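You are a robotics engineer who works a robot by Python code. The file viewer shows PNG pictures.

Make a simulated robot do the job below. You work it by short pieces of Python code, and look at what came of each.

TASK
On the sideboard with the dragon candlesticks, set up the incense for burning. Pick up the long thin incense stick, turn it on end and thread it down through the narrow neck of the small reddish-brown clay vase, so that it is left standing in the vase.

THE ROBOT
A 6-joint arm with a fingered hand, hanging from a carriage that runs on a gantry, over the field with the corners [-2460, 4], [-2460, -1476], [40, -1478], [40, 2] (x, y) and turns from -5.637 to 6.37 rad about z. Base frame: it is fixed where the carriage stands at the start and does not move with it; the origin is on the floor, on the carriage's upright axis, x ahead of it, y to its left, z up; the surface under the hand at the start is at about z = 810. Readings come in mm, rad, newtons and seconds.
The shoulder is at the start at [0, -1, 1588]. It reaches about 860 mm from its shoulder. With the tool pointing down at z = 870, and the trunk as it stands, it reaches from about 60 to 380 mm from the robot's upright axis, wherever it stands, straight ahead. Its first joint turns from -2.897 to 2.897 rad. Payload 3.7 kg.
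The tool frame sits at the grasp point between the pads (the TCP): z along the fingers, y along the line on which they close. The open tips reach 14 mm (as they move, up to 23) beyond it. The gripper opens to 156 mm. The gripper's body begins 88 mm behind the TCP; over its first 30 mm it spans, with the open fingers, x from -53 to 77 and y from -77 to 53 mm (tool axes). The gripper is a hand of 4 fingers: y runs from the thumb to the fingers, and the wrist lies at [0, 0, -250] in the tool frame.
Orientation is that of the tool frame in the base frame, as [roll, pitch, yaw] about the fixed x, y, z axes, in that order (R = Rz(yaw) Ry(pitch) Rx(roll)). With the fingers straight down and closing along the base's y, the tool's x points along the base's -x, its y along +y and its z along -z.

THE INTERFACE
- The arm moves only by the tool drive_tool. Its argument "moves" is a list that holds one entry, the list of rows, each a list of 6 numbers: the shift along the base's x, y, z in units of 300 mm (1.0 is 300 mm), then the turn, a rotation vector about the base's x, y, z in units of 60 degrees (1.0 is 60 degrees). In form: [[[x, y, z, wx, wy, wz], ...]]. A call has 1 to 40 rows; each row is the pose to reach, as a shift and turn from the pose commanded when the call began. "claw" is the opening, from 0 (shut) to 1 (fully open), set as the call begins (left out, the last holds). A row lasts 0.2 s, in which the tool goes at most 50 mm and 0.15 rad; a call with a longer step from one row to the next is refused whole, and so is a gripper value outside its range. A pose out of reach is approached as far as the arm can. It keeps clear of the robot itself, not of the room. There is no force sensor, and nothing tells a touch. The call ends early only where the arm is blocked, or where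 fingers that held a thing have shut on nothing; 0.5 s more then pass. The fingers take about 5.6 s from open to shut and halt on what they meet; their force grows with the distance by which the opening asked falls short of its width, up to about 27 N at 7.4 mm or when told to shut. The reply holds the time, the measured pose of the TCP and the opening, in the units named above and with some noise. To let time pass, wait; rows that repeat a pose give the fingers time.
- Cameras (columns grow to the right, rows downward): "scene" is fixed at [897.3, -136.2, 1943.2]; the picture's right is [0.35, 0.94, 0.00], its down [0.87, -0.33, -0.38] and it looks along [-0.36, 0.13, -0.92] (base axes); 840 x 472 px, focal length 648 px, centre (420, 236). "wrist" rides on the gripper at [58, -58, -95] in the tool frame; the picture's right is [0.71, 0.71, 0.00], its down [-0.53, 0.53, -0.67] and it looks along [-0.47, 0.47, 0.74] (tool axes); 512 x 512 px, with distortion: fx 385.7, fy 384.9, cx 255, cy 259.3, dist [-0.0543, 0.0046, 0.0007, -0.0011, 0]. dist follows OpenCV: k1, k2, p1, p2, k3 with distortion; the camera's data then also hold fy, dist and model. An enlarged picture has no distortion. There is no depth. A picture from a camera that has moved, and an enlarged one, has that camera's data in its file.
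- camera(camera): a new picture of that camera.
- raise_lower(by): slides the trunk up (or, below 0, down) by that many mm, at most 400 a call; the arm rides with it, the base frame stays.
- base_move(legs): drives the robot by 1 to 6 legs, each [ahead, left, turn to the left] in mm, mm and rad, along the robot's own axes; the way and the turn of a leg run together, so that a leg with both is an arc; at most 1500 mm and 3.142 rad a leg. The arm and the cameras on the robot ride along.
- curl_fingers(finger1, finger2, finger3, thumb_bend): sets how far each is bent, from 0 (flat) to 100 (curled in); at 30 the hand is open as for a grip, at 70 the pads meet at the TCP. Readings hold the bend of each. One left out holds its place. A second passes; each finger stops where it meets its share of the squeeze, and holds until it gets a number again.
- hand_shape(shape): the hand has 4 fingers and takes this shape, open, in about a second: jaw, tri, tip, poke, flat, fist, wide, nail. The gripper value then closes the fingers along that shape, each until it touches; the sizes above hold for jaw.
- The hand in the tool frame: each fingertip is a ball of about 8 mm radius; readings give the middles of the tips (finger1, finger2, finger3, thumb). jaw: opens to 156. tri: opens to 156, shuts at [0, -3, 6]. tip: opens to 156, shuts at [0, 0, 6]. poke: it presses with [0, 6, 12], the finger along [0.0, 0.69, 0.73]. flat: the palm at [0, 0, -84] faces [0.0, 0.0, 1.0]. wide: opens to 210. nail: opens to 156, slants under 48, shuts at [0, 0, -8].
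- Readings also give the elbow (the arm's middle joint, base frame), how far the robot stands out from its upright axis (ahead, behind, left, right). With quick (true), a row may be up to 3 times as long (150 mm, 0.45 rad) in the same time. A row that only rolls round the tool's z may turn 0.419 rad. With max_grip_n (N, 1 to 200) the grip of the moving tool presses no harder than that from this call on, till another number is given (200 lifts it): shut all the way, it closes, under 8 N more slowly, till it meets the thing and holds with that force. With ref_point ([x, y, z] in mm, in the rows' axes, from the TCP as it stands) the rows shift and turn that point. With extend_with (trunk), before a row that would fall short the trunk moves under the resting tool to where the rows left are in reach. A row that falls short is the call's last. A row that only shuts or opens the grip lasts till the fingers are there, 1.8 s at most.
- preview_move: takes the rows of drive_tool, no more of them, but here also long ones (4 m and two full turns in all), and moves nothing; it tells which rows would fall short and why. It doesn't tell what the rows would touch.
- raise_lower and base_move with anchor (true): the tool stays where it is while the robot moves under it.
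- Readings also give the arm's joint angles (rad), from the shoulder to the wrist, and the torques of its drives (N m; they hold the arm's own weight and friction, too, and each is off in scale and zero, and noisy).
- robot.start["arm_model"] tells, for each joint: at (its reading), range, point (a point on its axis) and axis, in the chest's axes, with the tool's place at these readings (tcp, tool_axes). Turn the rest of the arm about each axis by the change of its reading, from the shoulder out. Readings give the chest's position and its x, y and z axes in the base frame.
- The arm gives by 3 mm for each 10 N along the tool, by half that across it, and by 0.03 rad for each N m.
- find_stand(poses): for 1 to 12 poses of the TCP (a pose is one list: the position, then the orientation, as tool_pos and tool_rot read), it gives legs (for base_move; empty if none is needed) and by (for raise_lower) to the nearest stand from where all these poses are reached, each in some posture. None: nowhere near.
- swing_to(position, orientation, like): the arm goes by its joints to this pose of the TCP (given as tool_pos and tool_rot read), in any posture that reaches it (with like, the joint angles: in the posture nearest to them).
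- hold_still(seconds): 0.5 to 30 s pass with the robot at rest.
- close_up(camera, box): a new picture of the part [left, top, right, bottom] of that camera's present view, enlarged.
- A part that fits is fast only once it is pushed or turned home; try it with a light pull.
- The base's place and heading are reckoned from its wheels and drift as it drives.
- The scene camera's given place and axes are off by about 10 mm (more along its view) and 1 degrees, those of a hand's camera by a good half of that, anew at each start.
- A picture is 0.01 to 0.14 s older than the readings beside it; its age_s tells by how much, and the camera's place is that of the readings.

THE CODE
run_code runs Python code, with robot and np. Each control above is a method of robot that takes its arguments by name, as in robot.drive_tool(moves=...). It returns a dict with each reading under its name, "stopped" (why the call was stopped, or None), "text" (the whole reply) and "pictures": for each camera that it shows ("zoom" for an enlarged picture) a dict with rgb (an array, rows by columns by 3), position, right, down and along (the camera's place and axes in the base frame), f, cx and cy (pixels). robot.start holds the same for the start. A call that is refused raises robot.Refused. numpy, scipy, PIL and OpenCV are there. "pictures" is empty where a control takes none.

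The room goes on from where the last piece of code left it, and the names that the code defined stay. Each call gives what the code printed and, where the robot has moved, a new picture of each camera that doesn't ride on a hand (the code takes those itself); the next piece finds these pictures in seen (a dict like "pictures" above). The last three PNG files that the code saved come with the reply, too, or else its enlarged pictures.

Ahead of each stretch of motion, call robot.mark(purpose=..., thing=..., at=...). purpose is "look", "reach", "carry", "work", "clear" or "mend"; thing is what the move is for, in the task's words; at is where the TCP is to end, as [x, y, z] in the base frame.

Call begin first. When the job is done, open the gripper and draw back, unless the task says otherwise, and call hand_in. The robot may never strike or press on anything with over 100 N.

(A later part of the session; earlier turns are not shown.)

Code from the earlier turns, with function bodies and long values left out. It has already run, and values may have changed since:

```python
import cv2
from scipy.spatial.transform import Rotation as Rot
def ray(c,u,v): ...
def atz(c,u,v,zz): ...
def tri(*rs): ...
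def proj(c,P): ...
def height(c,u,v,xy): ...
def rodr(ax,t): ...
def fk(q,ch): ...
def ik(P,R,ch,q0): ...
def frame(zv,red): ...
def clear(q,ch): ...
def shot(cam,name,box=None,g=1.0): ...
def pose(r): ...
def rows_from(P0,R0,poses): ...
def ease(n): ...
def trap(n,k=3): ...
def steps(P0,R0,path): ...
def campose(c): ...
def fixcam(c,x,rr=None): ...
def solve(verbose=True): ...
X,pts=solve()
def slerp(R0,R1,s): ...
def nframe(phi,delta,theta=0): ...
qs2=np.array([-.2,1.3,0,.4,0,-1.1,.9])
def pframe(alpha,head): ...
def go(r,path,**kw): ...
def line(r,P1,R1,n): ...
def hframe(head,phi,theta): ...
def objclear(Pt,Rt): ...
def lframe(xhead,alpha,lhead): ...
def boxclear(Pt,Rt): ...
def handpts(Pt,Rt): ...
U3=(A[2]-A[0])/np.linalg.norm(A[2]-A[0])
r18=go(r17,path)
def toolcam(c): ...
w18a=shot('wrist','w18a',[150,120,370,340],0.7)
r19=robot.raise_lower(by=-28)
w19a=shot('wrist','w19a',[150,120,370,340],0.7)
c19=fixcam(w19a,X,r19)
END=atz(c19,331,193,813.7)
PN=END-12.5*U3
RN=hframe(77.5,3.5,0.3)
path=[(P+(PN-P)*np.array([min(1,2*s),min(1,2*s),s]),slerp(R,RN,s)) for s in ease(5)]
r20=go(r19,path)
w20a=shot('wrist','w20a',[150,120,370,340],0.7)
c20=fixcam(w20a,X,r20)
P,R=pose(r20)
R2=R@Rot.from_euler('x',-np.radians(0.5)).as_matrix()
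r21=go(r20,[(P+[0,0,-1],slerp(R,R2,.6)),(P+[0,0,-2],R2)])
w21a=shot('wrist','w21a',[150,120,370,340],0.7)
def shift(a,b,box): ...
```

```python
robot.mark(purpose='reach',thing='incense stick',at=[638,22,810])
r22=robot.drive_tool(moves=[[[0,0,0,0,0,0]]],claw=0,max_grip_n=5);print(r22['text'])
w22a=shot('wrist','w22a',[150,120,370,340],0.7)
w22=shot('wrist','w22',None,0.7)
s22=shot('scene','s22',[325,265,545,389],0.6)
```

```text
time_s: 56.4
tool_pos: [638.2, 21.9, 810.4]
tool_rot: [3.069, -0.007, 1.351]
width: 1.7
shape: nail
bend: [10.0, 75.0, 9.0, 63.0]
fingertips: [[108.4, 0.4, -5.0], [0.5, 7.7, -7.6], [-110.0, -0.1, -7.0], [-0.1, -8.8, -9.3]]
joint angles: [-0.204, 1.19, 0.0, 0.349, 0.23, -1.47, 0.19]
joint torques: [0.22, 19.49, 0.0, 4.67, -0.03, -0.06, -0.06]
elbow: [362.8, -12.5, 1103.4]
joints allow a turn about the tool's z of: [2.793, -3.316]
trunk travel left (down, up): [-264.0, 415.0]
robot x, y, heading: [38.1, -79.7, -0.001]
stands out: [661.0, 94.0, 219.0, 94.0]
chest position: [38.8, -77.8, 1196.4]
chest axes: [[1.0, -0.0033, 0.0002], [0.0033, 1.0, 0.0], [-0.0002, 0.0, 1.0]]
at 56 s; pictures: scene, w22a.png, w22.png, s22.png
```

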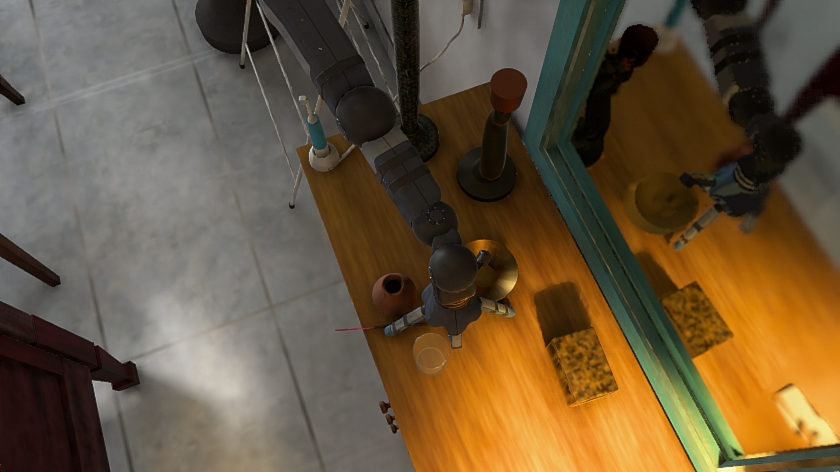

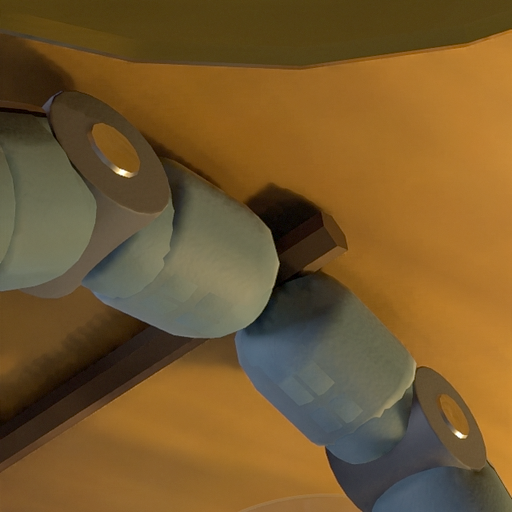

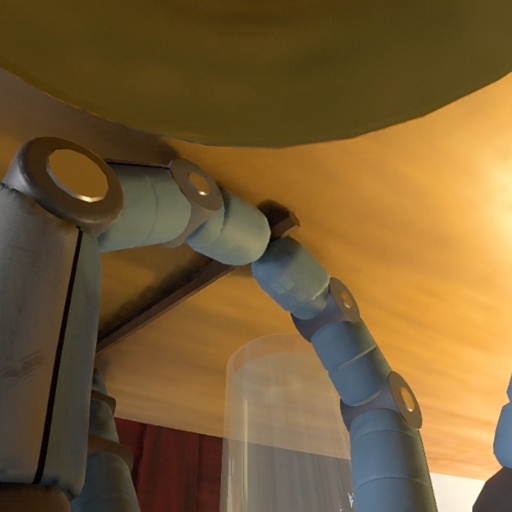

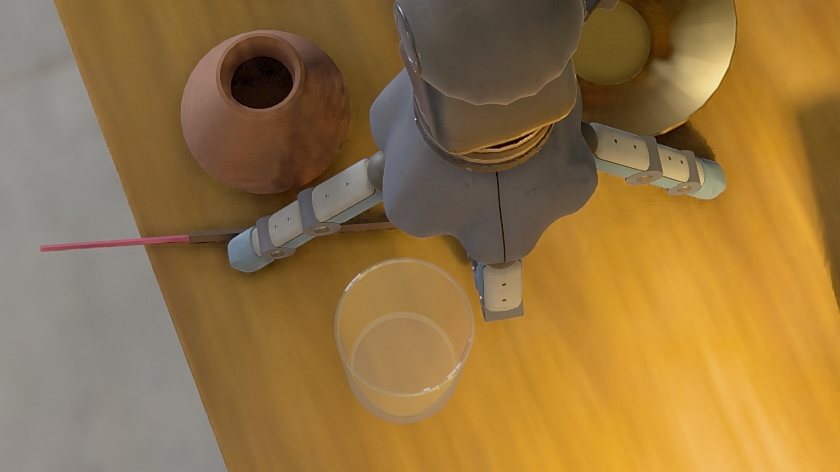

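```python
robot.mark(purpose='carry',thing='incense stick',at=[638,22,1000])
r23=robot.raise_lower(by=20);print(r23['text'])
w23a=shot('wrist','w23a',[150,120,370,340],0.7)
w23=shot('wrist','w23',None,0.7)
s23=shot('scene','s23',[325,265,545,389],0.6)
```

```text
time_s: 57.3
tool_pos: [637.7, 21.4, 827.8]
tool_rot: [3.074, -0.007, 1.35]
width: 0.4
shape: nail
bend: [14.0, 76.0, 15.0, 90.0]
fingertips: [[102.9, 0.2, -2.2], [0.0, 4.4, -8.6], [-102.0, -0.6, -1.1], [0.4, -8.7, -9.3]]
joint angles: [-0.199, 1.192, 0.0, 0.326, 0.197, -1.45, 0.22]
joint torques: [0.26, 21.81, -0.29, 5.89, 0.12, -0.15, -0.18]
elbow: [359.7, -10.3, 1125.0]
trunk travel left (down, up): [-284.0, 395.0]
robot x, y, heading: [38.1, -79.7, -0.001]
stands out: [659.0, 94.0, 214.0, 94.0]
chest position: [38.3, -76.6, 1219.5]
chest axes: [[1.0, -0.0033, 0.0], [0.0033, 1.0, 0.0], [0.0, 0.0, 1.0]]
at 57 s; pictures: scene, w23a.png, w23.png, s23.png
```

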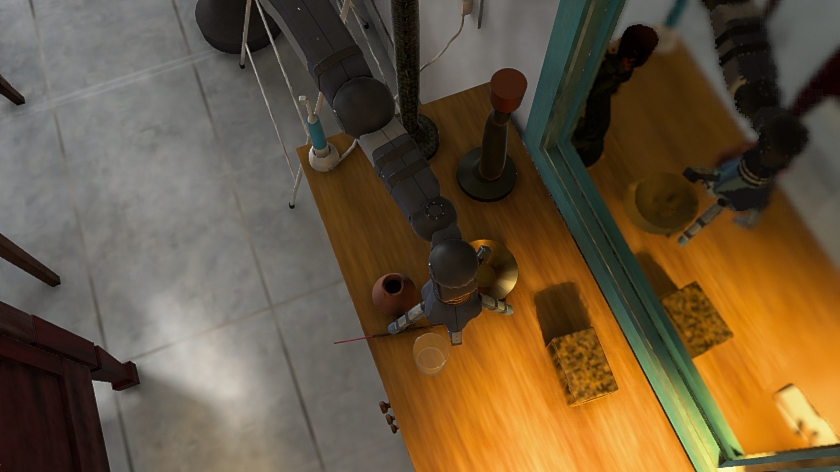

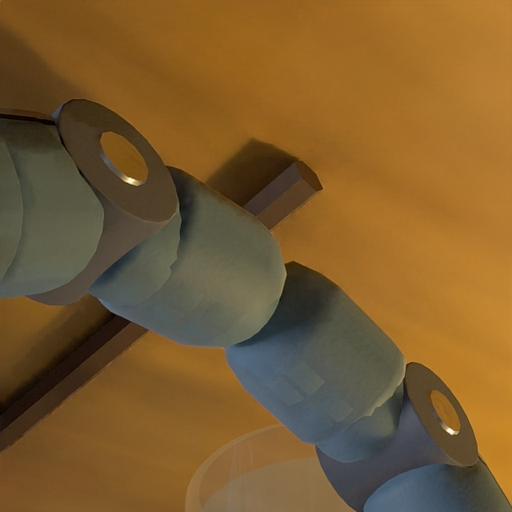

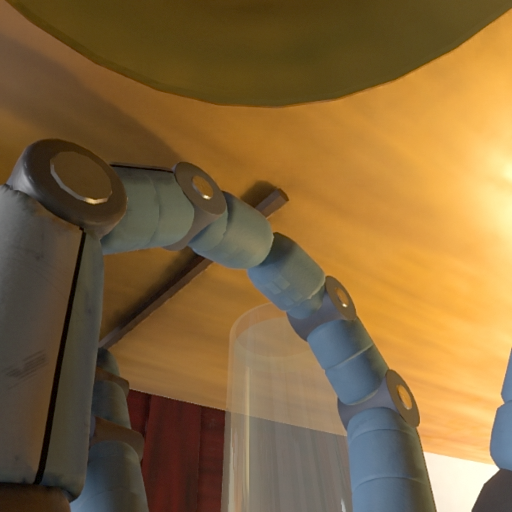

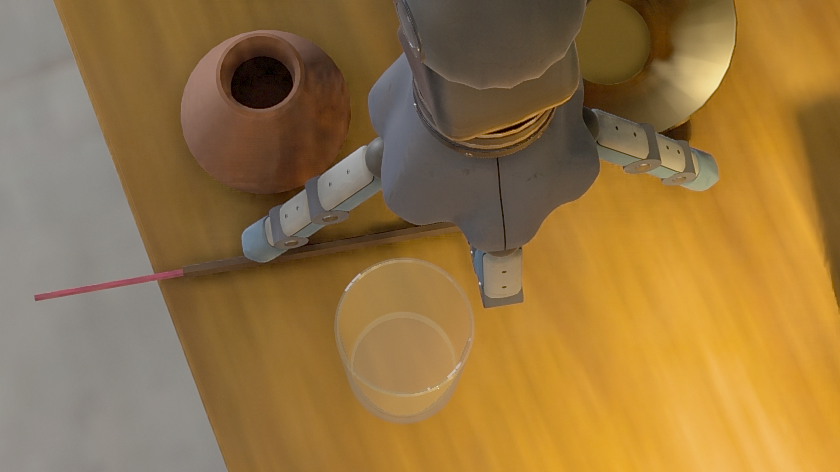

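```python
def inplane(c,u,v,y=0):
    o,d=ray(toolcam(c),u,v);return o+d*(y-o[1])/d[1]
for y in (-1,0,1): print('seat',y,inplane(w22a,332,232,y))
print('before',[inplane(w21a,346,245,y) for y in (0,1,2)])
c=fixcam(s23,X);A=[atz(c,*q,813.5) for q in ((35,298),(184,273),(440,230))];print(A)
U4=(A[2]-A[0])/np.linalg.norm(A[2]-A[0]);print(np.degrees(np.arctan2(U4[1],U4[0])),A[0]+218*U4)
c23=fixcam(w23a,X,r23);print(atz(c23,309,176,813.5),atz(c23,309,176,815.5),atz(c23,0,436,813.5))
e1=shot('wrist','e1',[215,175,310,270],0.6)
e2=shot('wrist','e2',[195,205,335,345],0.6)
```

```text
seat -1 [13.395 -1.    -5.492]
seat 0 [12.678  0.    -3.814]
seat 1 [11.96   1.    -2.136]
before [array([14.491,  0.   , -8.239]), array([13.807,  1.   , -6.643]), array([13.124,  2.   , -5.047])]
[array([ 595.058, -183.541,  813.5  ]), array([ 609.773, -115.282,  813.5  ]), array([635.256,   3.029, 813.5  ])]
77.84087752530459 [640.974  29.568 813.5  ]
[641.929  29.453 813.5  ] [640.943  30.487 815.5  ] [625.788 -47.082 813.5  ]
at 57 s; pictures: e1.png, e2.png
```

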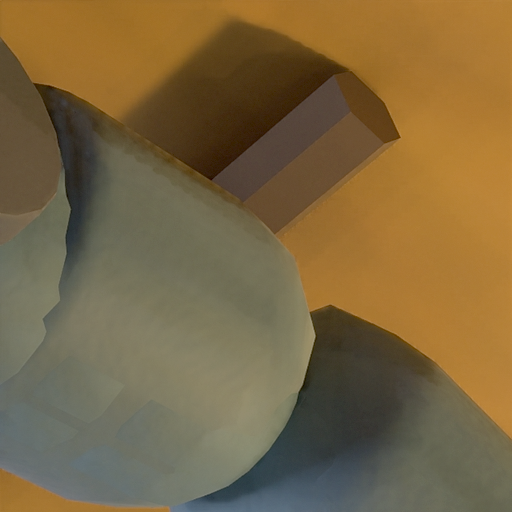

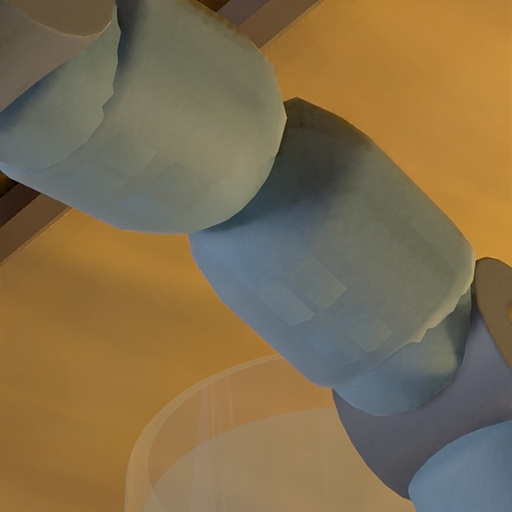

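```python
N4=np.array([U4[1],-U4[0],0]);END=np.array([641.2,30,813.5])
RN=hframe(77.8,4.3,-1.2);PN=END-11.5*U4;PN[2]=808.0
print(ik(PN,RN,np.array([38.6,-77,1193]),qs2),objclear(PN+[0,0,2],RN))
robot.mark(purpose='mend',thing='incense stick',at=PN.round().tolist())
r24=go(r23,line(r23,PN+[0,0,30],RN,8),claw=0.09,max_grip_n=10);print(r24['fingertips'],r24['bend'])
```

```text
(array([-0.208,  1.276,  0.   ,  0.161,  0.248, -1.369,  0.177]), np.float64(0.6753122892589721)) {'vase': 9.4, 'glass': 6.2, 'bowl': 5.9}
aim [638.778  18.758 838.   ] got [639.8, 18.1, 838.3] rot err [ 0.007  0.003 -0.005] None 13.6 [-0.211, 1.278, 0.0, 0.182, 0.257, -1.396, 0.173]
[[114.1, -0.7, -10.7], [-0.4, 15.1, -7.7], [-114.5, 0.3, -10.7], [0.8, -14.5, -8.4]] [0.0, 72.0, 3.0, 60.0]
at 59 s; pictures: scene
```

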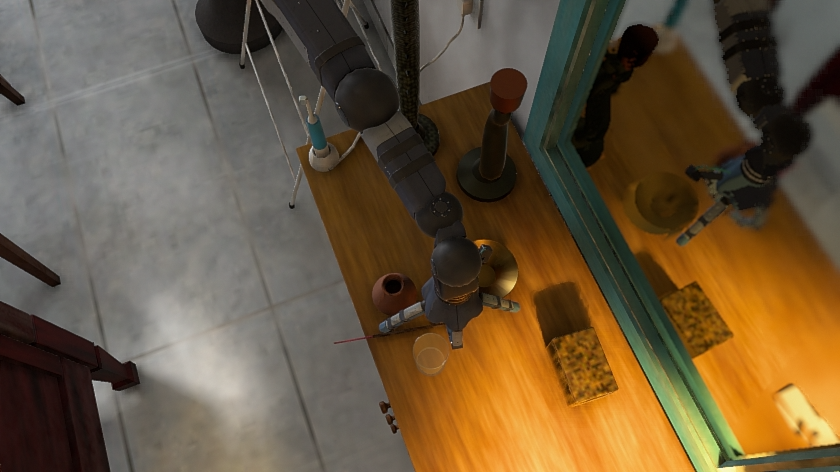

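```python
w24a=shot('wrist','w24a',[150,120,370,340],0.7)
r25=robot.raise_lower(by=-29.5);print(r25['text'])
w25a=shot('wrist','w25a',[150,120,370,340],0.7)
print(shift(w24a,w25a,(100,180,225,295)),shift(w24a,w25a,(290,320,410,440)))
s25=shot('scene','s25',[325,265,545,389],0.6)
```

```text
time_s: 60.2
tool_pos: [639.5, 20.3, 810.8]
tool_rot: [3.066, 0.022, 1.358]
width: 13.9
shape: nail
bend: [0.0, 72.0, 2.0, 60.0]
fingertips: [[114.1, -0.7, -10.7], [-0.4, 15.1, -7.7], [-115.1, -0.5, -10.9], [0.2, -14.2, -7.6]]
joint angles: [-0.215, 1.299, 0.0, 0.141, 0.255, -1.372, 0.173]
joint torques: [0.81, 20.09, -0.05, 4.82, 0.11, 0.08, -0.04]
elbow: [369.1, -10.3, 1129.0]
trunk travel left (down, up): [-254.0, 425.0]
robot x, y, heading: [38.1, -79.7, -0.001]
stands out: [667.0, 94.0, 224.0, 94.0]
chest position: [39.1, -76.1, 1187.1]
chest axes: [[1.0, -0.0033, 0.0001], [0.0033, 1.0, 0.0001], [-0.0001, -0.0001, 1.0]]
(np.int64(0), np.int64(3)) (np.int64(-1), np.int64(0))
at 60 s; pictures: scene, w24a.png, w25a.png, s25.png
```

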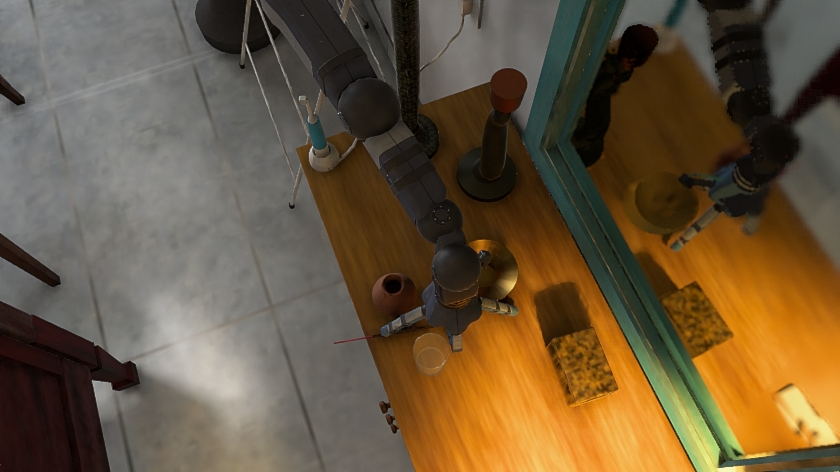

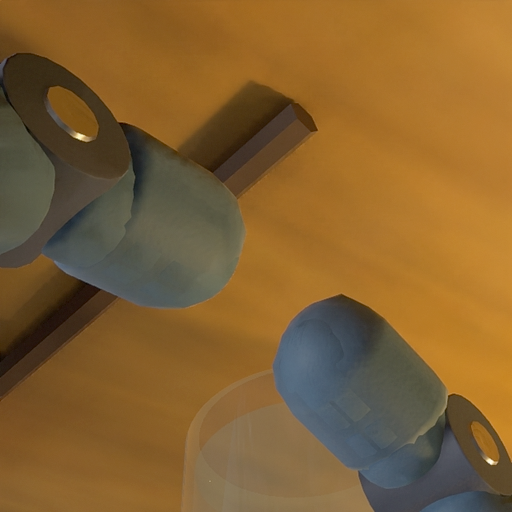

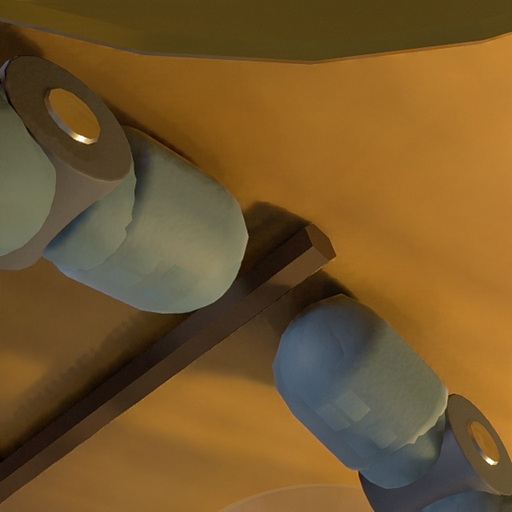

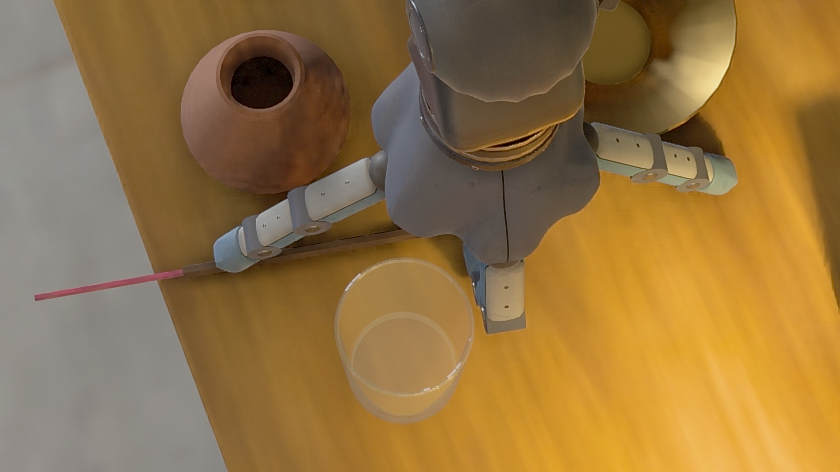

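```python
r26=robot.raise_lower(by=-3.5);print(r26['tool_pos'],r26['tool_rot'],r26['fingertips'],r26['joint torques'],r26['stopped'])
w26a=shot('wrist','w26a',[150,120,370,340],0.7)
print(shift(w24a,w26a,(130,180,255,315)),shift(w24a,w26a,(265,285,380,400)))
```

```text
[639.5, 19.8, 809.1] [3.068, 0.022, 1.358] [[114.1, -0.7, -10.7], [-0.4, 15.1, -7.7], [-115.7, 0.3, -11.9], [0.1, -13.9, -9.4]] [0.55, 18.77, -0.4, 4.54, 0.18, 0.39, -0.21] None
(np.int64(-20), np.int64(-15)) (np.int64(-10), np.int64(-16))
at 61 s; pictures: scene, w26a.png
```

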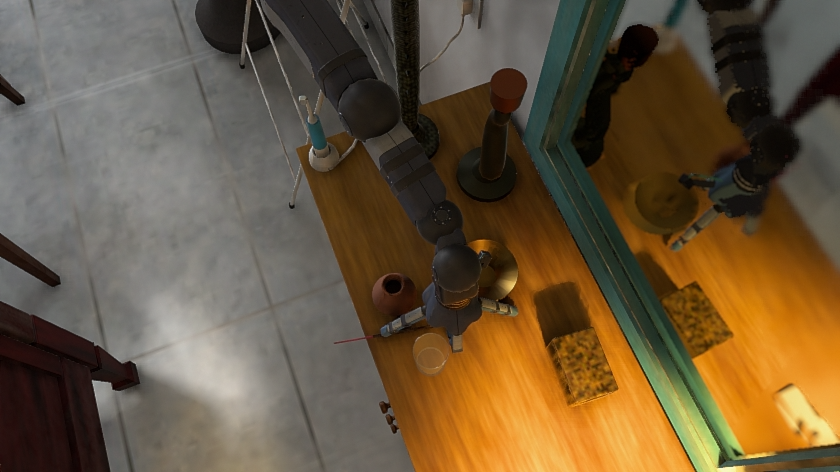

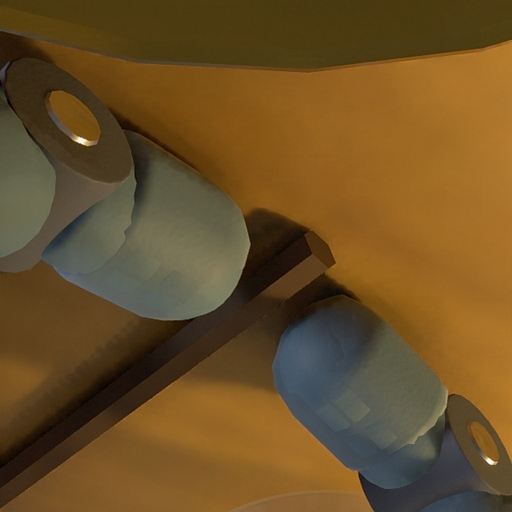

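```python
robot.mark(purpose='reach',thing='incense stick',at=[639,19,809])
r27=robot.drive_tool(moves=[[[0,0,-1/300,0,0,0]]*6],claw=0.002,max_grip_n=5);print(r27['text'])
w27a=shot('wrist','w27a',[150,120,370,340],0.7)
e1=shot('wrist','e1',[215,195,320,300],0.6)
```

```text
time_s: 62.3
tool_pos: [640.3, 21.6, 809.5]
tool_rot: [3.064, 0.02, 1.353]
width: 3.7
shape: nail
bend: [6.0, 75.0, 5.0, 63.0]
fingertips: [[113.3, 0.0, -9.8], [-0.3, 7.5, -8.8], [-114.3, -0.1, -11.0], [0.7, -8.9, -10.6]]
joint angles: [-0.216, 1.304, 0.0, 0.136, 0.258, -1.372, 0.173]
joint torques: [0.4, 16.58, -0.16, 3.72, -0.05, -0.13, -0.19]
elbow: [367.5, -4.9, 1127.4]
joints allow a turn about the tool's z of: [2.793, -3.142]
trunk travel left (down, up): [-251.0, 428.0]
robot x, y, heading: [38.1, -79.7, -0.001]
stands out: [663.0, 94.0, 223.0, 94.0]
chest position: [39.6, -77.3, 1183.8]
chest axes: [[1.0, -0.0033, 0.0004], [0.0033, 1.0, 0.0], [-0.0004, 0.0, 1.0]]
at 62 s; pictures: scene, w27a.png, e1.png
```

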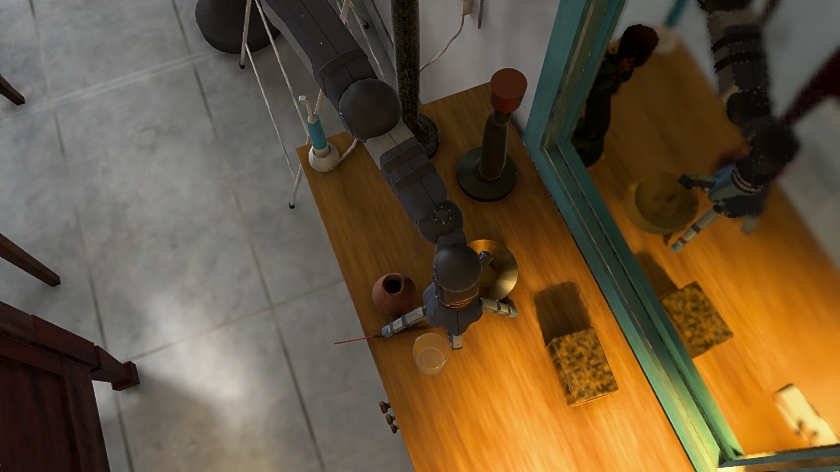

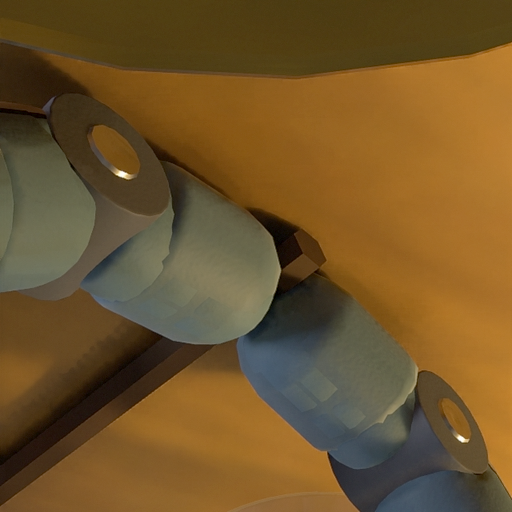

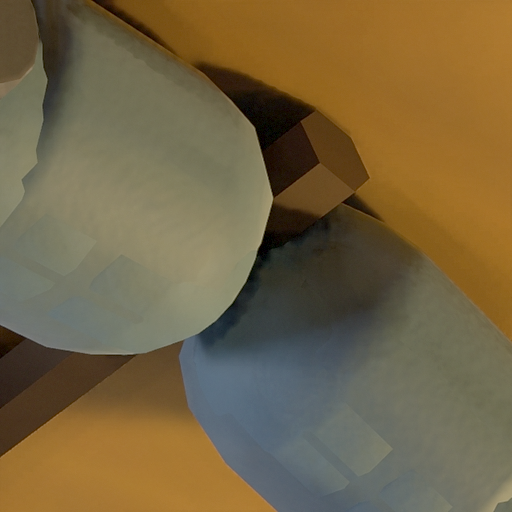

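```python
robot.mark(purpose='carry',thing='incense stick',at=[640,21,1000])
r28=robot.drive_tool(moves=[[[0,0,d/300,0,0,0] for d in (2,5,9,13)]]);print(r28['text'])
w28a=shot('wrist','w28a',[150,120,370,340],0.7)
e1=shot('wrist','e1',[215,195,320,300],0.6)
s28=shot('scene','s28',[325,265,545,389],0.6)
```

```text
time_s: 63.6
tool_pos: [638.5, 19.6, 818.3]
tool_rot: [3.065, 0.022, 1.356]
width: 1.9
shape: nail
bend: [15.0, 75.0, 14.0, 63.0]
fingertips: [[103.4, -0.1, -1.5], [0.0, 8.3, -7.5], [-105.4, 0.0, -3.1], [-0.3, -8.6, -8.4]]
joint angles: [-0.234, 1.278, 0.0, 0.229, 0.408, -1.438, 0.037]
joint torques: [0.02, 21.05, -0.36, 5.52, 0.05, 0.04, -0.16]
elbow: [367.3, -3.3, 1122.2]
joints allow a turn about the tool's z of: [2.967, -3.142]
trunk travel left (down, up): [-251.0, 428.0]
robot x, y, heading: [38.1, -79.7, -0.001]
stands out: [661.0, 94.0, 212.0, 94.0]
chest position: [38.6, -78.0, 1184.8]
chest axes: [[1.0, -0.0033, 0.0], [0.0033, 1.0, 0.0], [0.0, 0.0, 1.0]]
at 64 s; pictures: scene, w28a.png, e1.png, s28.png
```

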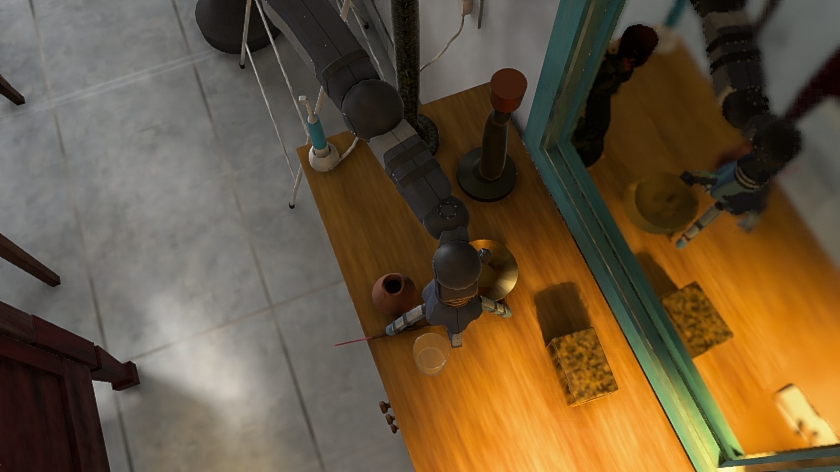

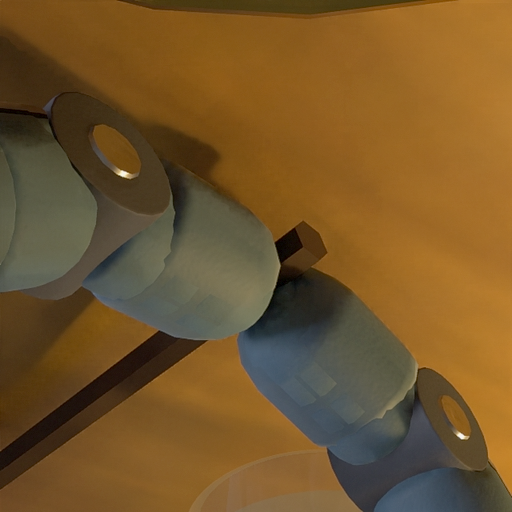

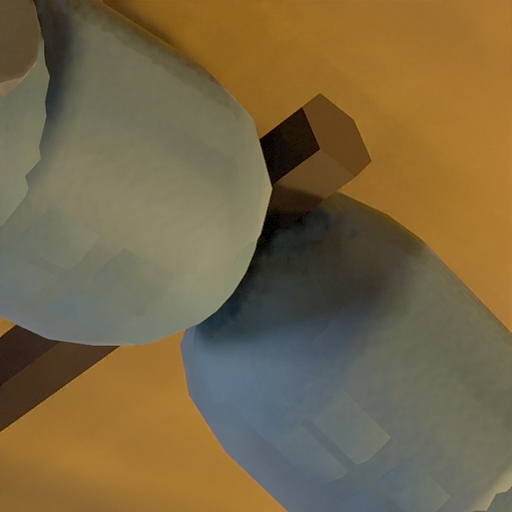

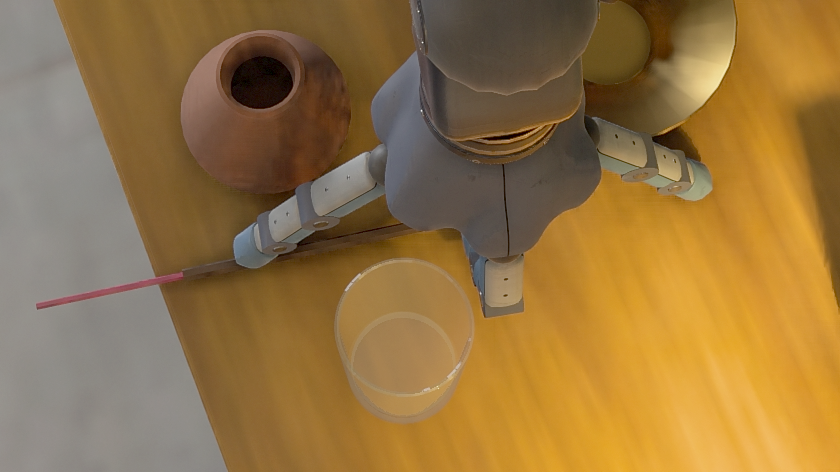

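```python
r29=robot.curl_fingers(finger1=0,finger3=0);print(r29['text'])
w29a=shot('wrist','w29a',[150,120,370,340],0.7)
w29=shot('wrist','w29',None,0.7)
s29=shot('scene','s29',[325,265,545,389],0.6)
```

```text
time_s: 64.5
tool_pos: [638.9, 19.5, 818.1]
tool_rot: [3.066, 0.019, 1.356]
width: 90.2
shape: fingers
bend: [14.0, 75.0, 7.0, 63.0]
fingertips: [[104.9, -0.4, -3.3], [0.0, 8.3, -7.5], [-111.6, -0.2, -9.3], [-0.3, -8.6, -8.4]]
joint angles: [-0.23, 1.274, 0.0, 0.239, 0.403, -1.443, 0.04]
joint torques: [0.06, 21.3, -0.22, 5.77, 0.05, -0.06, -0.08]
elbow: [365.6, -2.3, 1118.9]
trunk travel left (down, up): [-251.0, 428.0]
robot x, y, heading: [38.1, -79.7, -0.001]
stands out: [661.0, 94.0, 213.0, 94.0]
chest position: [38.6, -78.0, 1184.8]
chest axes: [[1.0, -0.0033, 0.0], [0.0033, 1.0, 0.0], [0.0, 0.0, 1.0]]
at 65 s; pictures: scene, w29a.png, w29.png, s29.png
```

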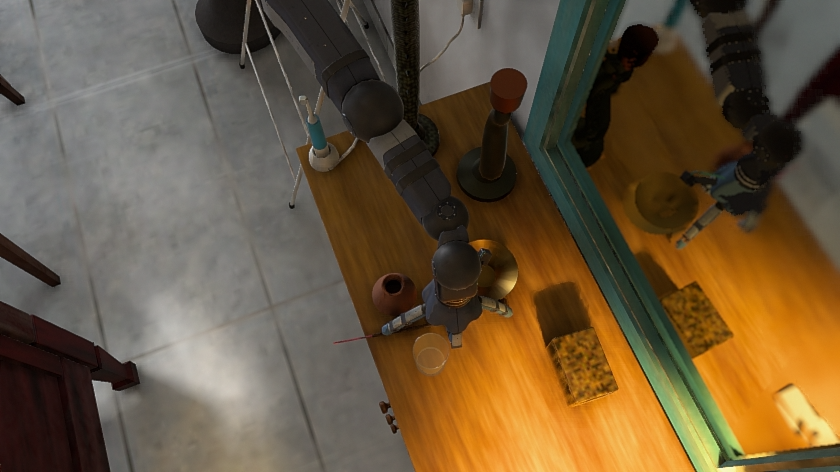

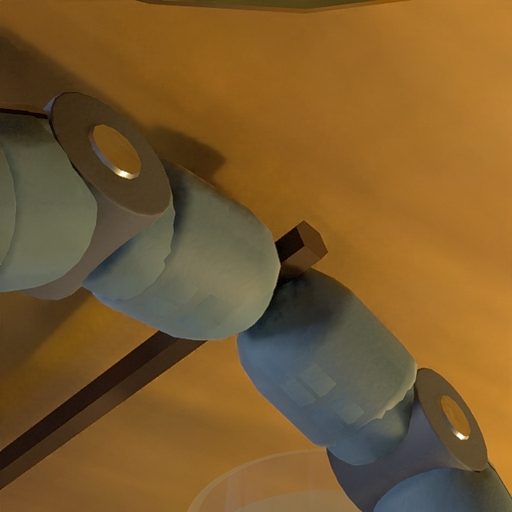

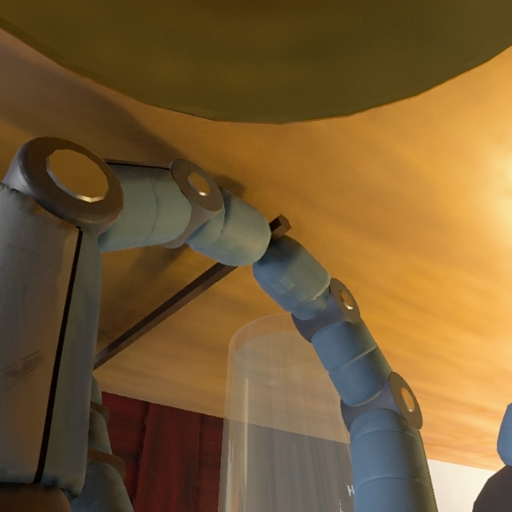

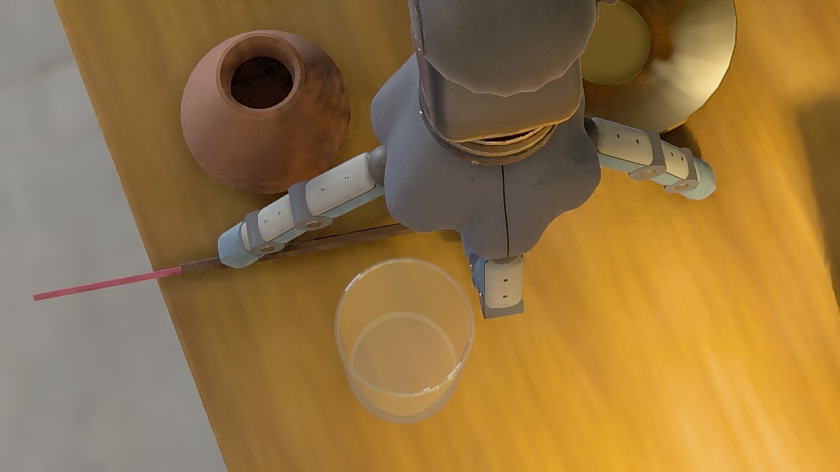

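```python
robot.mark(purpose='carry',thing='incense stick',at=[640,21,1000])
r30=robot.raise_lower(by=25);print(r30['text'])
w30a=shot('wrist','w30a',[150,120,370,340],0.7)
w30=shot('wrist','w30',None,0.7)
s30=shot('scene','s30',[325,265,545,389],0.6)
```

```text
time_s: 65.5
tool_pos: [639.6, 20.3, 843.0]
tool_rot: [3.066, 0.019, 1.356]
width: 90.3
shape: fingers
bend: [14.0, 75.0, 6.0, 63.0]
fingertips: [[104.9, -0.4, -3.3], [0.0, 8.3, -7.5], [-113.1, -0.9, -10.5], [-0.3, -8.6, -8.4]]
joint angles: [-0.232, 1.276, 0.0, 0.237, 0.405, -1.443, 0.038]
joint torques: [-0.17, 21.39, -0.2, 5.41, 0.14, -0.08, -0.13]
elbow: [363.1, 0.2, 1144.2]
trunk travel left (down, up): [-276.0, 403.0]
robot x, y, heading: [38.1, -79.7, -0.001]
stands out: [662.0, 94.0, 214.0, 94.0]
chest position: [38.8, -76.4, 1207.6]
chest axes: [[1.0, -0.0033, 0.0], [0.0033, 1.0, 0.0], [0.0, 0.0, 1.0]]
at 65 s; pictures: scene, w30a.png, w30.png, s30.png
```

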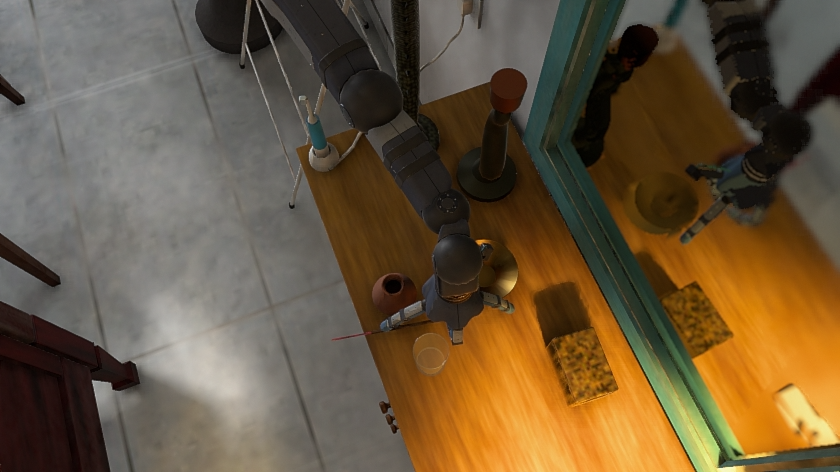

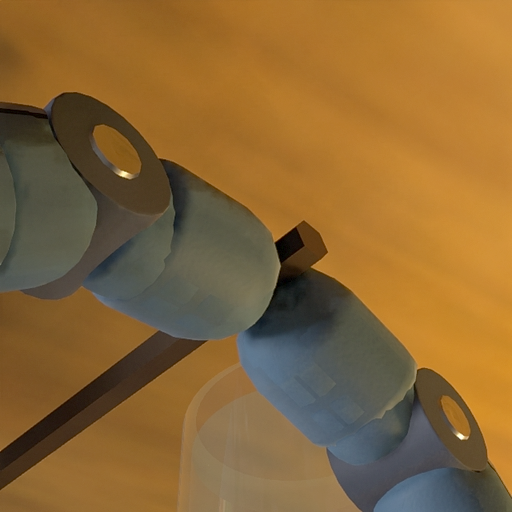

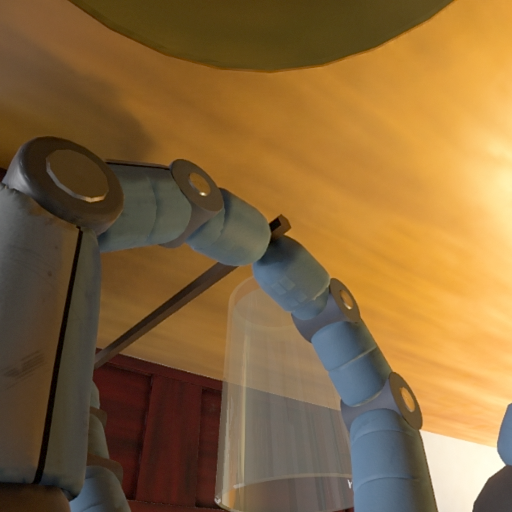

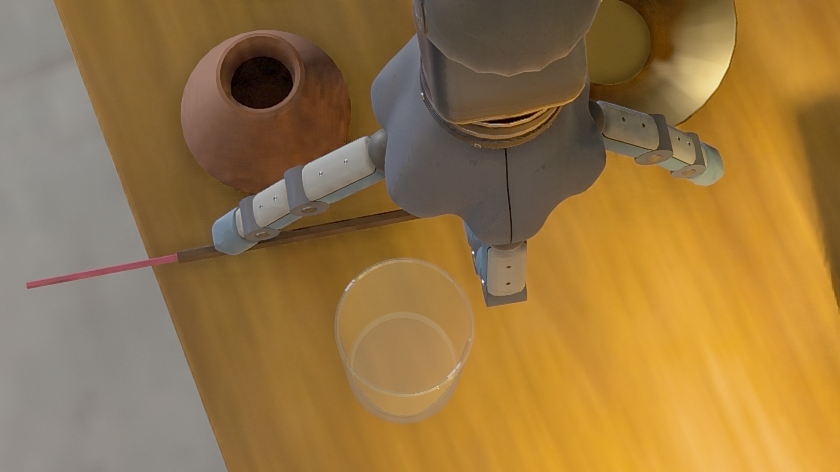

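```python
def stick_in_tool(rr,wc,p1,p2,sc,red):
    P,R=pose(rr);tc=toolcam(wc);o,d1=ray(tc,*p1);_,d2=ray(tc,*p2);n=np.cross(d1,d2)
    so,sd=ray(fixcam(sc,X),*red);so=R.T@(so-P);sd=R.T@sd
    return so+sd*((o-so)@n)/(sd@n)
TR=stick_in_tool(r30,w30a,(313,240),(0,477),s30,(27,286));TJ=stick_in_tool(r30,w30a,(313,240),(0,477),s30,(177,258))
TE=inplane(w30a,313,240,0)
print(TR,TJ,TE,np.linalg.norm(TR-TE))
DS=(TR-TE)/np.linalg.norm(TR-TE);print(DS)
MOUTH=np.array([559.3,-53.8,898.4])
def vframe(psi,lean=0,lhead=0):
    zv=np.array([0,0,1.]);zp=zv-DS*(zv@DS);zp/=np.linalg.norm(zp);A=np.c_[DS,zp,np.cross(DS,zp)]
    d=np.array([0,0,-1.]);h=np.array([np.cos(np.radians(psi)),np.sin(np.radians(psi)),0]);B=np.c_[d,h,np.cross(d,h)]
    l=np.radians(lhead);return Rot.from_rotvec(np.radians(lean)*np.array([-np.sin(l),np.cos(l),0])).as_matrix()@B@A.T
qs3=np.array([.4,.3,0,1.5,-1,-.2,1.8])
for cz_ in (1380,1410):
  c_=np.array([38.8,-77,cz_])
  for psi in (25,32,40):
    for zz in (920,820):
        R_=vframe(psi);P_=np.r_[MOUTH[:2],zz]-R_@TR;q,e=ik(P_,R_,c_,qs3);print(cz_,psi,zz,P_.round(),q.round(2),round(e,1),clear(q,c_),fk(q,c_)[2][3].round())
    R_=vframe(psi,16,psi+90);P_=np.r_[MOUTH[:2]-10*np.array([np.cos(np.radians(psi+90)),np.sin(np.radians(psi+90))]),820]-R_@TR;q,e=ik(P_,R_,c_,qs3);print('   lean',P_.round(),q.round(2),round(e,1),clear(q,c_))
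```

```text
[-208.297    1.316    2.744] [-139.597    0.338    0.132] [ 9.579  0.    -2.521] 217.9433704065091
[-1.     0.006  0.024]
1380 25 920 [ 561.  -53. 1128.] [ 0.47  0.14  0.    1.96 -0.98 -0.33  2.01] 0.0 {'post': 172, 'candle': 218, 'brush': 34} [ 111. -114. 1049.]
1380 25 820 [ 561.  -53. 1028.] [ 0.46  0.08  0.    1.6  -0.9  -0.09  1.66] 0.0 {'post': 172, 'candle': 218, 'brush': 19} [  93. -104. 1044.]
   lean [ 541.  -10. 1020.] [ 0.31 -0.03  0.    1.69 -0.75 -0.09  1.36] 0.0 {'post': 124, 'candle': 170, 'brush': -7}
1380 32 920 [ 561.  -53. 1128.] [ 0.54  0.23  0.    1.85 -1.16 -0.24  2.04] 0.0 {'post': 183, 'candle': 229, 'brush': 43} [ 134. -134. 1057.]
1380 32 820 [ 561.  -53. 1028.] [ 0.54  0.18  0.    1.47 -1.1  -0.06  1.65] 0.0 {'post': 182, 'candle': 228, 'brush': 34} [ 120. -125. 1052.]
   lean [ 536.  -12. 1020.] [ 0.44  0.05  0.    1.6  -1.   -0.07  1.36] 0.0 {'post': 146, 'candle': 182, 'brush': 17}
1380 40 920 [ 561.  -52. 1128.] [ 0.59  0.34  0.    1.69 -1.33 -0.15  2.03] 0.0 {'post': 188, 'candle': 240, 'brush': 51} [ 161. -159. 1072.]
1380 40 820 [ 561.  -52. 1028.] [ 0.59  0.31  0.    1.27 -1.29 -0.03  1.59] 0.0 {'post': 188, 'candle': 240, 'brush': 46} [ 153. -153. 1068.]
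   lean [ 531.  -16. 1020.] [ 0.54  0.16  0.    1.46 -1.23 -0.04  1.34] 0.0 {'post': 167, 'candle': 196, 'brush': 35}
1410 25 920 [ 561.  -53. 1128.] [ 0.46  0.1   0.    1.86 -0.95 -0.26  1.89] 0.0 {'post': 172, 'candle': 218, 'brush': 43} [ 102. -108. 1076.]
1410 25 820 [ 561.  -53. 1028.] [ 0.46  0.09  0.    1.46 -0.89 -0.01  1.56] 0.0 {'post': 172, 'candle': 218, 'brush': 20} [  96. -105. 1075.]
   lean [ 541.  -10. 1020.] [ 0.31 -0.02  0.    1.56 -0.74  0.    1.27] 0.0 {'post': 124, 'candle': 170, 'brush': -7}
1410 32 920 [ 561.  -53. 1128.] [ 0.54  0.2   0.    1.75 -1.13 -0.19  1.92] 0.0 {'post': 182, 'candle': 229, 'brush': 53} [ 126. -129. 1084.]
1410 32 820 [ 561.  -53. 1028.] [ 0.53  0.19  0.    1.32 -1.09  0.    1.52] 0.0 {'post': 182, 'candle': 228, 'brush': 37} [ 123. -127. 1083.]
   lean [ 536.  -12. 1020.] [ 0.44  0.06  0.    1.46 -0.99  0.01  1.25] 0.0 {'post': 146, 'candle': 182, 'brush': 17}
1410 40 920 [ 561.  -52. 1128.] [ 0.59  0.32  0.    1.59 -1.31 -0.11  1.9 ] 0.0 {'post': 188, 'candle': 240, 'brush': 63} [ 154. -154. 1099.]
1410 40 820 [ 561.  -52. 1028.] [ 0.59  0.34  0.    1.08 -1.29  0.02  1.43] 0.0 {'post': 188, 'candle': 240, 'brush': 55} [ 160. -158. 1101.]
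   lean [ 531.  -16. 1020.] [ 0.54  0.18  0.    1.29 -1.23  0.01  1.2 ] 0.0 {'post': 167, 'candle': 196, 'brush': 37}
at 65 s; pictures: none, as the robot has not moved
```

```python
RV=vframe(40);PV=np.r_[MOUTH[:2],922]-RV@TR
robot.mark(purpose='carry',thing='incense stick',at=PV.round().tolist())
r31=robot.raise_lower(by=202);print(r31['text'])
w31a=shot('wrist','w31a',[150,120,370,340],0.7)
chn=np.array(r31['chest position']);P,R=pose(r31);qa=np.array(r31['joint angles'])
qb,e=ik(PV,RV,chn,qs3)
print('joint')
for s in np.linspace(0,1,11):
    q=qa+(qb-qa)*s;p_,R_,_=fk(q,chn);print(p_.round(),(p_+R_@TR).round(),(p_+R_@[-77,0,0]).round(),clear(q,chn))
print('cart');q=qa
for s in np.linspace(0,1,11):
    p_=P+(PV-P)*s+[0,0,25*np.sin(np.pi*s)];R_=slerp(R,RV,s);q,e=ik(p_,R_,chn,q);print(p_.round(),(p_+R_@TR).round(),q.round(2),round(e,1),clear(q,chn))
```

```text
time_s: 68.5
tool_pos: [639.7, 20.2, 1045.2]
tool_rot: [3.066, 0.021, 1.356]
width: 90.3
shape: fingers
bend: [14.0, 75.0, 6.0, 63.0]
fingertips: [[104.9, -0.4, -3.3], [0.0, 8.3, -7.5], [-113.1, -0.9, -10.5], [-0.3, -8.6, -8.4]]
joint angles: [-0.232, 1.274, 0.0, 0.237, 0.403, -1.442, 0.042]
joint torques: [0.11, 21.87, -0.47, 5.65, 0.17, -0.1, -0.17]
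elbow: [364.3, 1.2, 1343.7]
trunk travel left (down, up): [-478.0, 201.0]
robot x, y, heading: [38.1, -79.7, -0.001]
stands out: [661.0, 94.0, 214.0, 94.0]
chest position: [38.5, -78.0, 1411.0]
chest axes: [[1.0, -0.0033, 0.0], [0.0033, 1.0, 0.0], [0.0, 0.0, 1.0]]
joint
[ 638.   21. 1045.] [ 596. -183. 1047.] [ 622.  -54. 1047.] {'post': 30, 'candle': 203, 'brush': 274}
[ 684.  -13. 1030.] [ 624. -212. 1017.] [ 661.  -86. 1026.] {'post': 52, 'candle': 208, 'brush': 244}
[ 720.  -42. 1024.] [ 647. -234.  988.] [ 693. -113. 1011.] {'post': 72, 'candle': 217, 'brush': 211}
[ 746.  -66. 1025.] [ 667. -247.  960.] [ 716. -133. 1002.] {'post': 92, 'candle': 229, 'brush': 177}
[ 758.  -84. 1034.] [ 683. -251.  935.] [ 729. -146.  998.] {'post': 110, 'candle': 245, 'brush': 146}
[ 757.  -95. 1047.] [ 693. -245.  917.] [ 732. -150. 1000.] {'post': 127, 'candle': 262, 'brush': 117}
[ 742. -100. 1065.] [ 694. -226.  906.] [ 724. -147. 1006.] {'post': 142, 'candle': 279, 'brush': 92}
[ 714.  -97. 1083.] [ 685. -196.  902.] [ 702. -134. 1016.] {'post': 156, 'candle': 297, 'brush': 73}
[ 673.  -88. 1101.] [ 660. -156.  904.] [ 667. -113. 1028.] {'post': 169, 'candle': 299, 'brush': 61}
[ 621.  -73. 1117.] [ 619. -107.  912.] [ 619.  -86. 1041.] {'post': 180, 'candle': 271, 'brush': 59}
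[ 561.  -52. 1130.] [559. -54. 922.] [ 559.  -53. 1053.] {'post': 189, 'candle': 240, 'brush': 64}
cart
[ 640.   20. 1045.] [ 597. -184. 1047.] [-0.23  1.29  0.    0.21  0.36 -1.43  0.08] 0.0 {'post': 32, 'candle': 207, 'brush': 277}
[ 632.   13. 1061.] [ 581. -187. 1031.] [-0.17  0.99  0.    0.92  0.38 -1.76  0.07] 0.0 {'post': 47, 'candle': 184, 'brush': 182}
[ 624.    6. 1077.] [ 567. -185. 1016.] [-0.15  0.92  0.    1.12  0.75 -1.85 -0.24] 0.0 {'post': 52, 'candle': 184, 'brush': 159}
[ 616.   -2. 1091.] [ 557. -179.  999.] [-0.11  0.87  0.    1.26  1.03 -1.93 -0.45] 0.0 {'post': 62, 'candle': 191, 'brush': 141}
[ 608.   -9. 1103.] [ 549. -169.  983.] [-0.07  0.83  0.    1.37  1.26 -2.01 -0.63] 4.0 {'post': 72, 'candle': 200, 'brush': 125}
[ 600.  -16. 1113.] [ 544. -155.  968.] [-0.07  0.75  0.    1.53  1.43 -2.01 -0.68] 27.3 {'post': 72, 'candle': 197, 'brush': 100}
[ 592.  -23. 1120.] [ 543. -138.  954.] [-0.07  0.65  0.    1.74  1.47 -2.01 -0.59] 48.4 {'post': 72, 'candle': 197, 'brush': 71}
[ 585.  -31. 1125.] [ 543. -119.  941.] [-0.07  0.57  0.    1.94  1.47 -2.01 -0.46] 70.6 {'post': 72, 'candle': 201, 'brush': 51}
[ 577.  -38. 1128.] [547. -98. 931.] [-0.07  0.51  0.    2.1   1.47 -2.01 -0.34] 94.3 {'post': 73, 'candle': 201, 'brush': 38}
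[ 569.  -45. 1130.] [552. -76. 924.] [-0.06  0.46  0.    2.23  1.47 -2.01 -0.22] 119.4 {'post': 75, 'candle': 205, 'brush': 31}
[ 561.  -52. 1130.] [559. -54. 922.] [-0.04  0.42  0.    2.36  1.47 -2.01 -0.1 ] 145.3 {'post': 78, 'candle': 212, 'brush': 26}
at 69 s; pictures: scene, w31a.png
```

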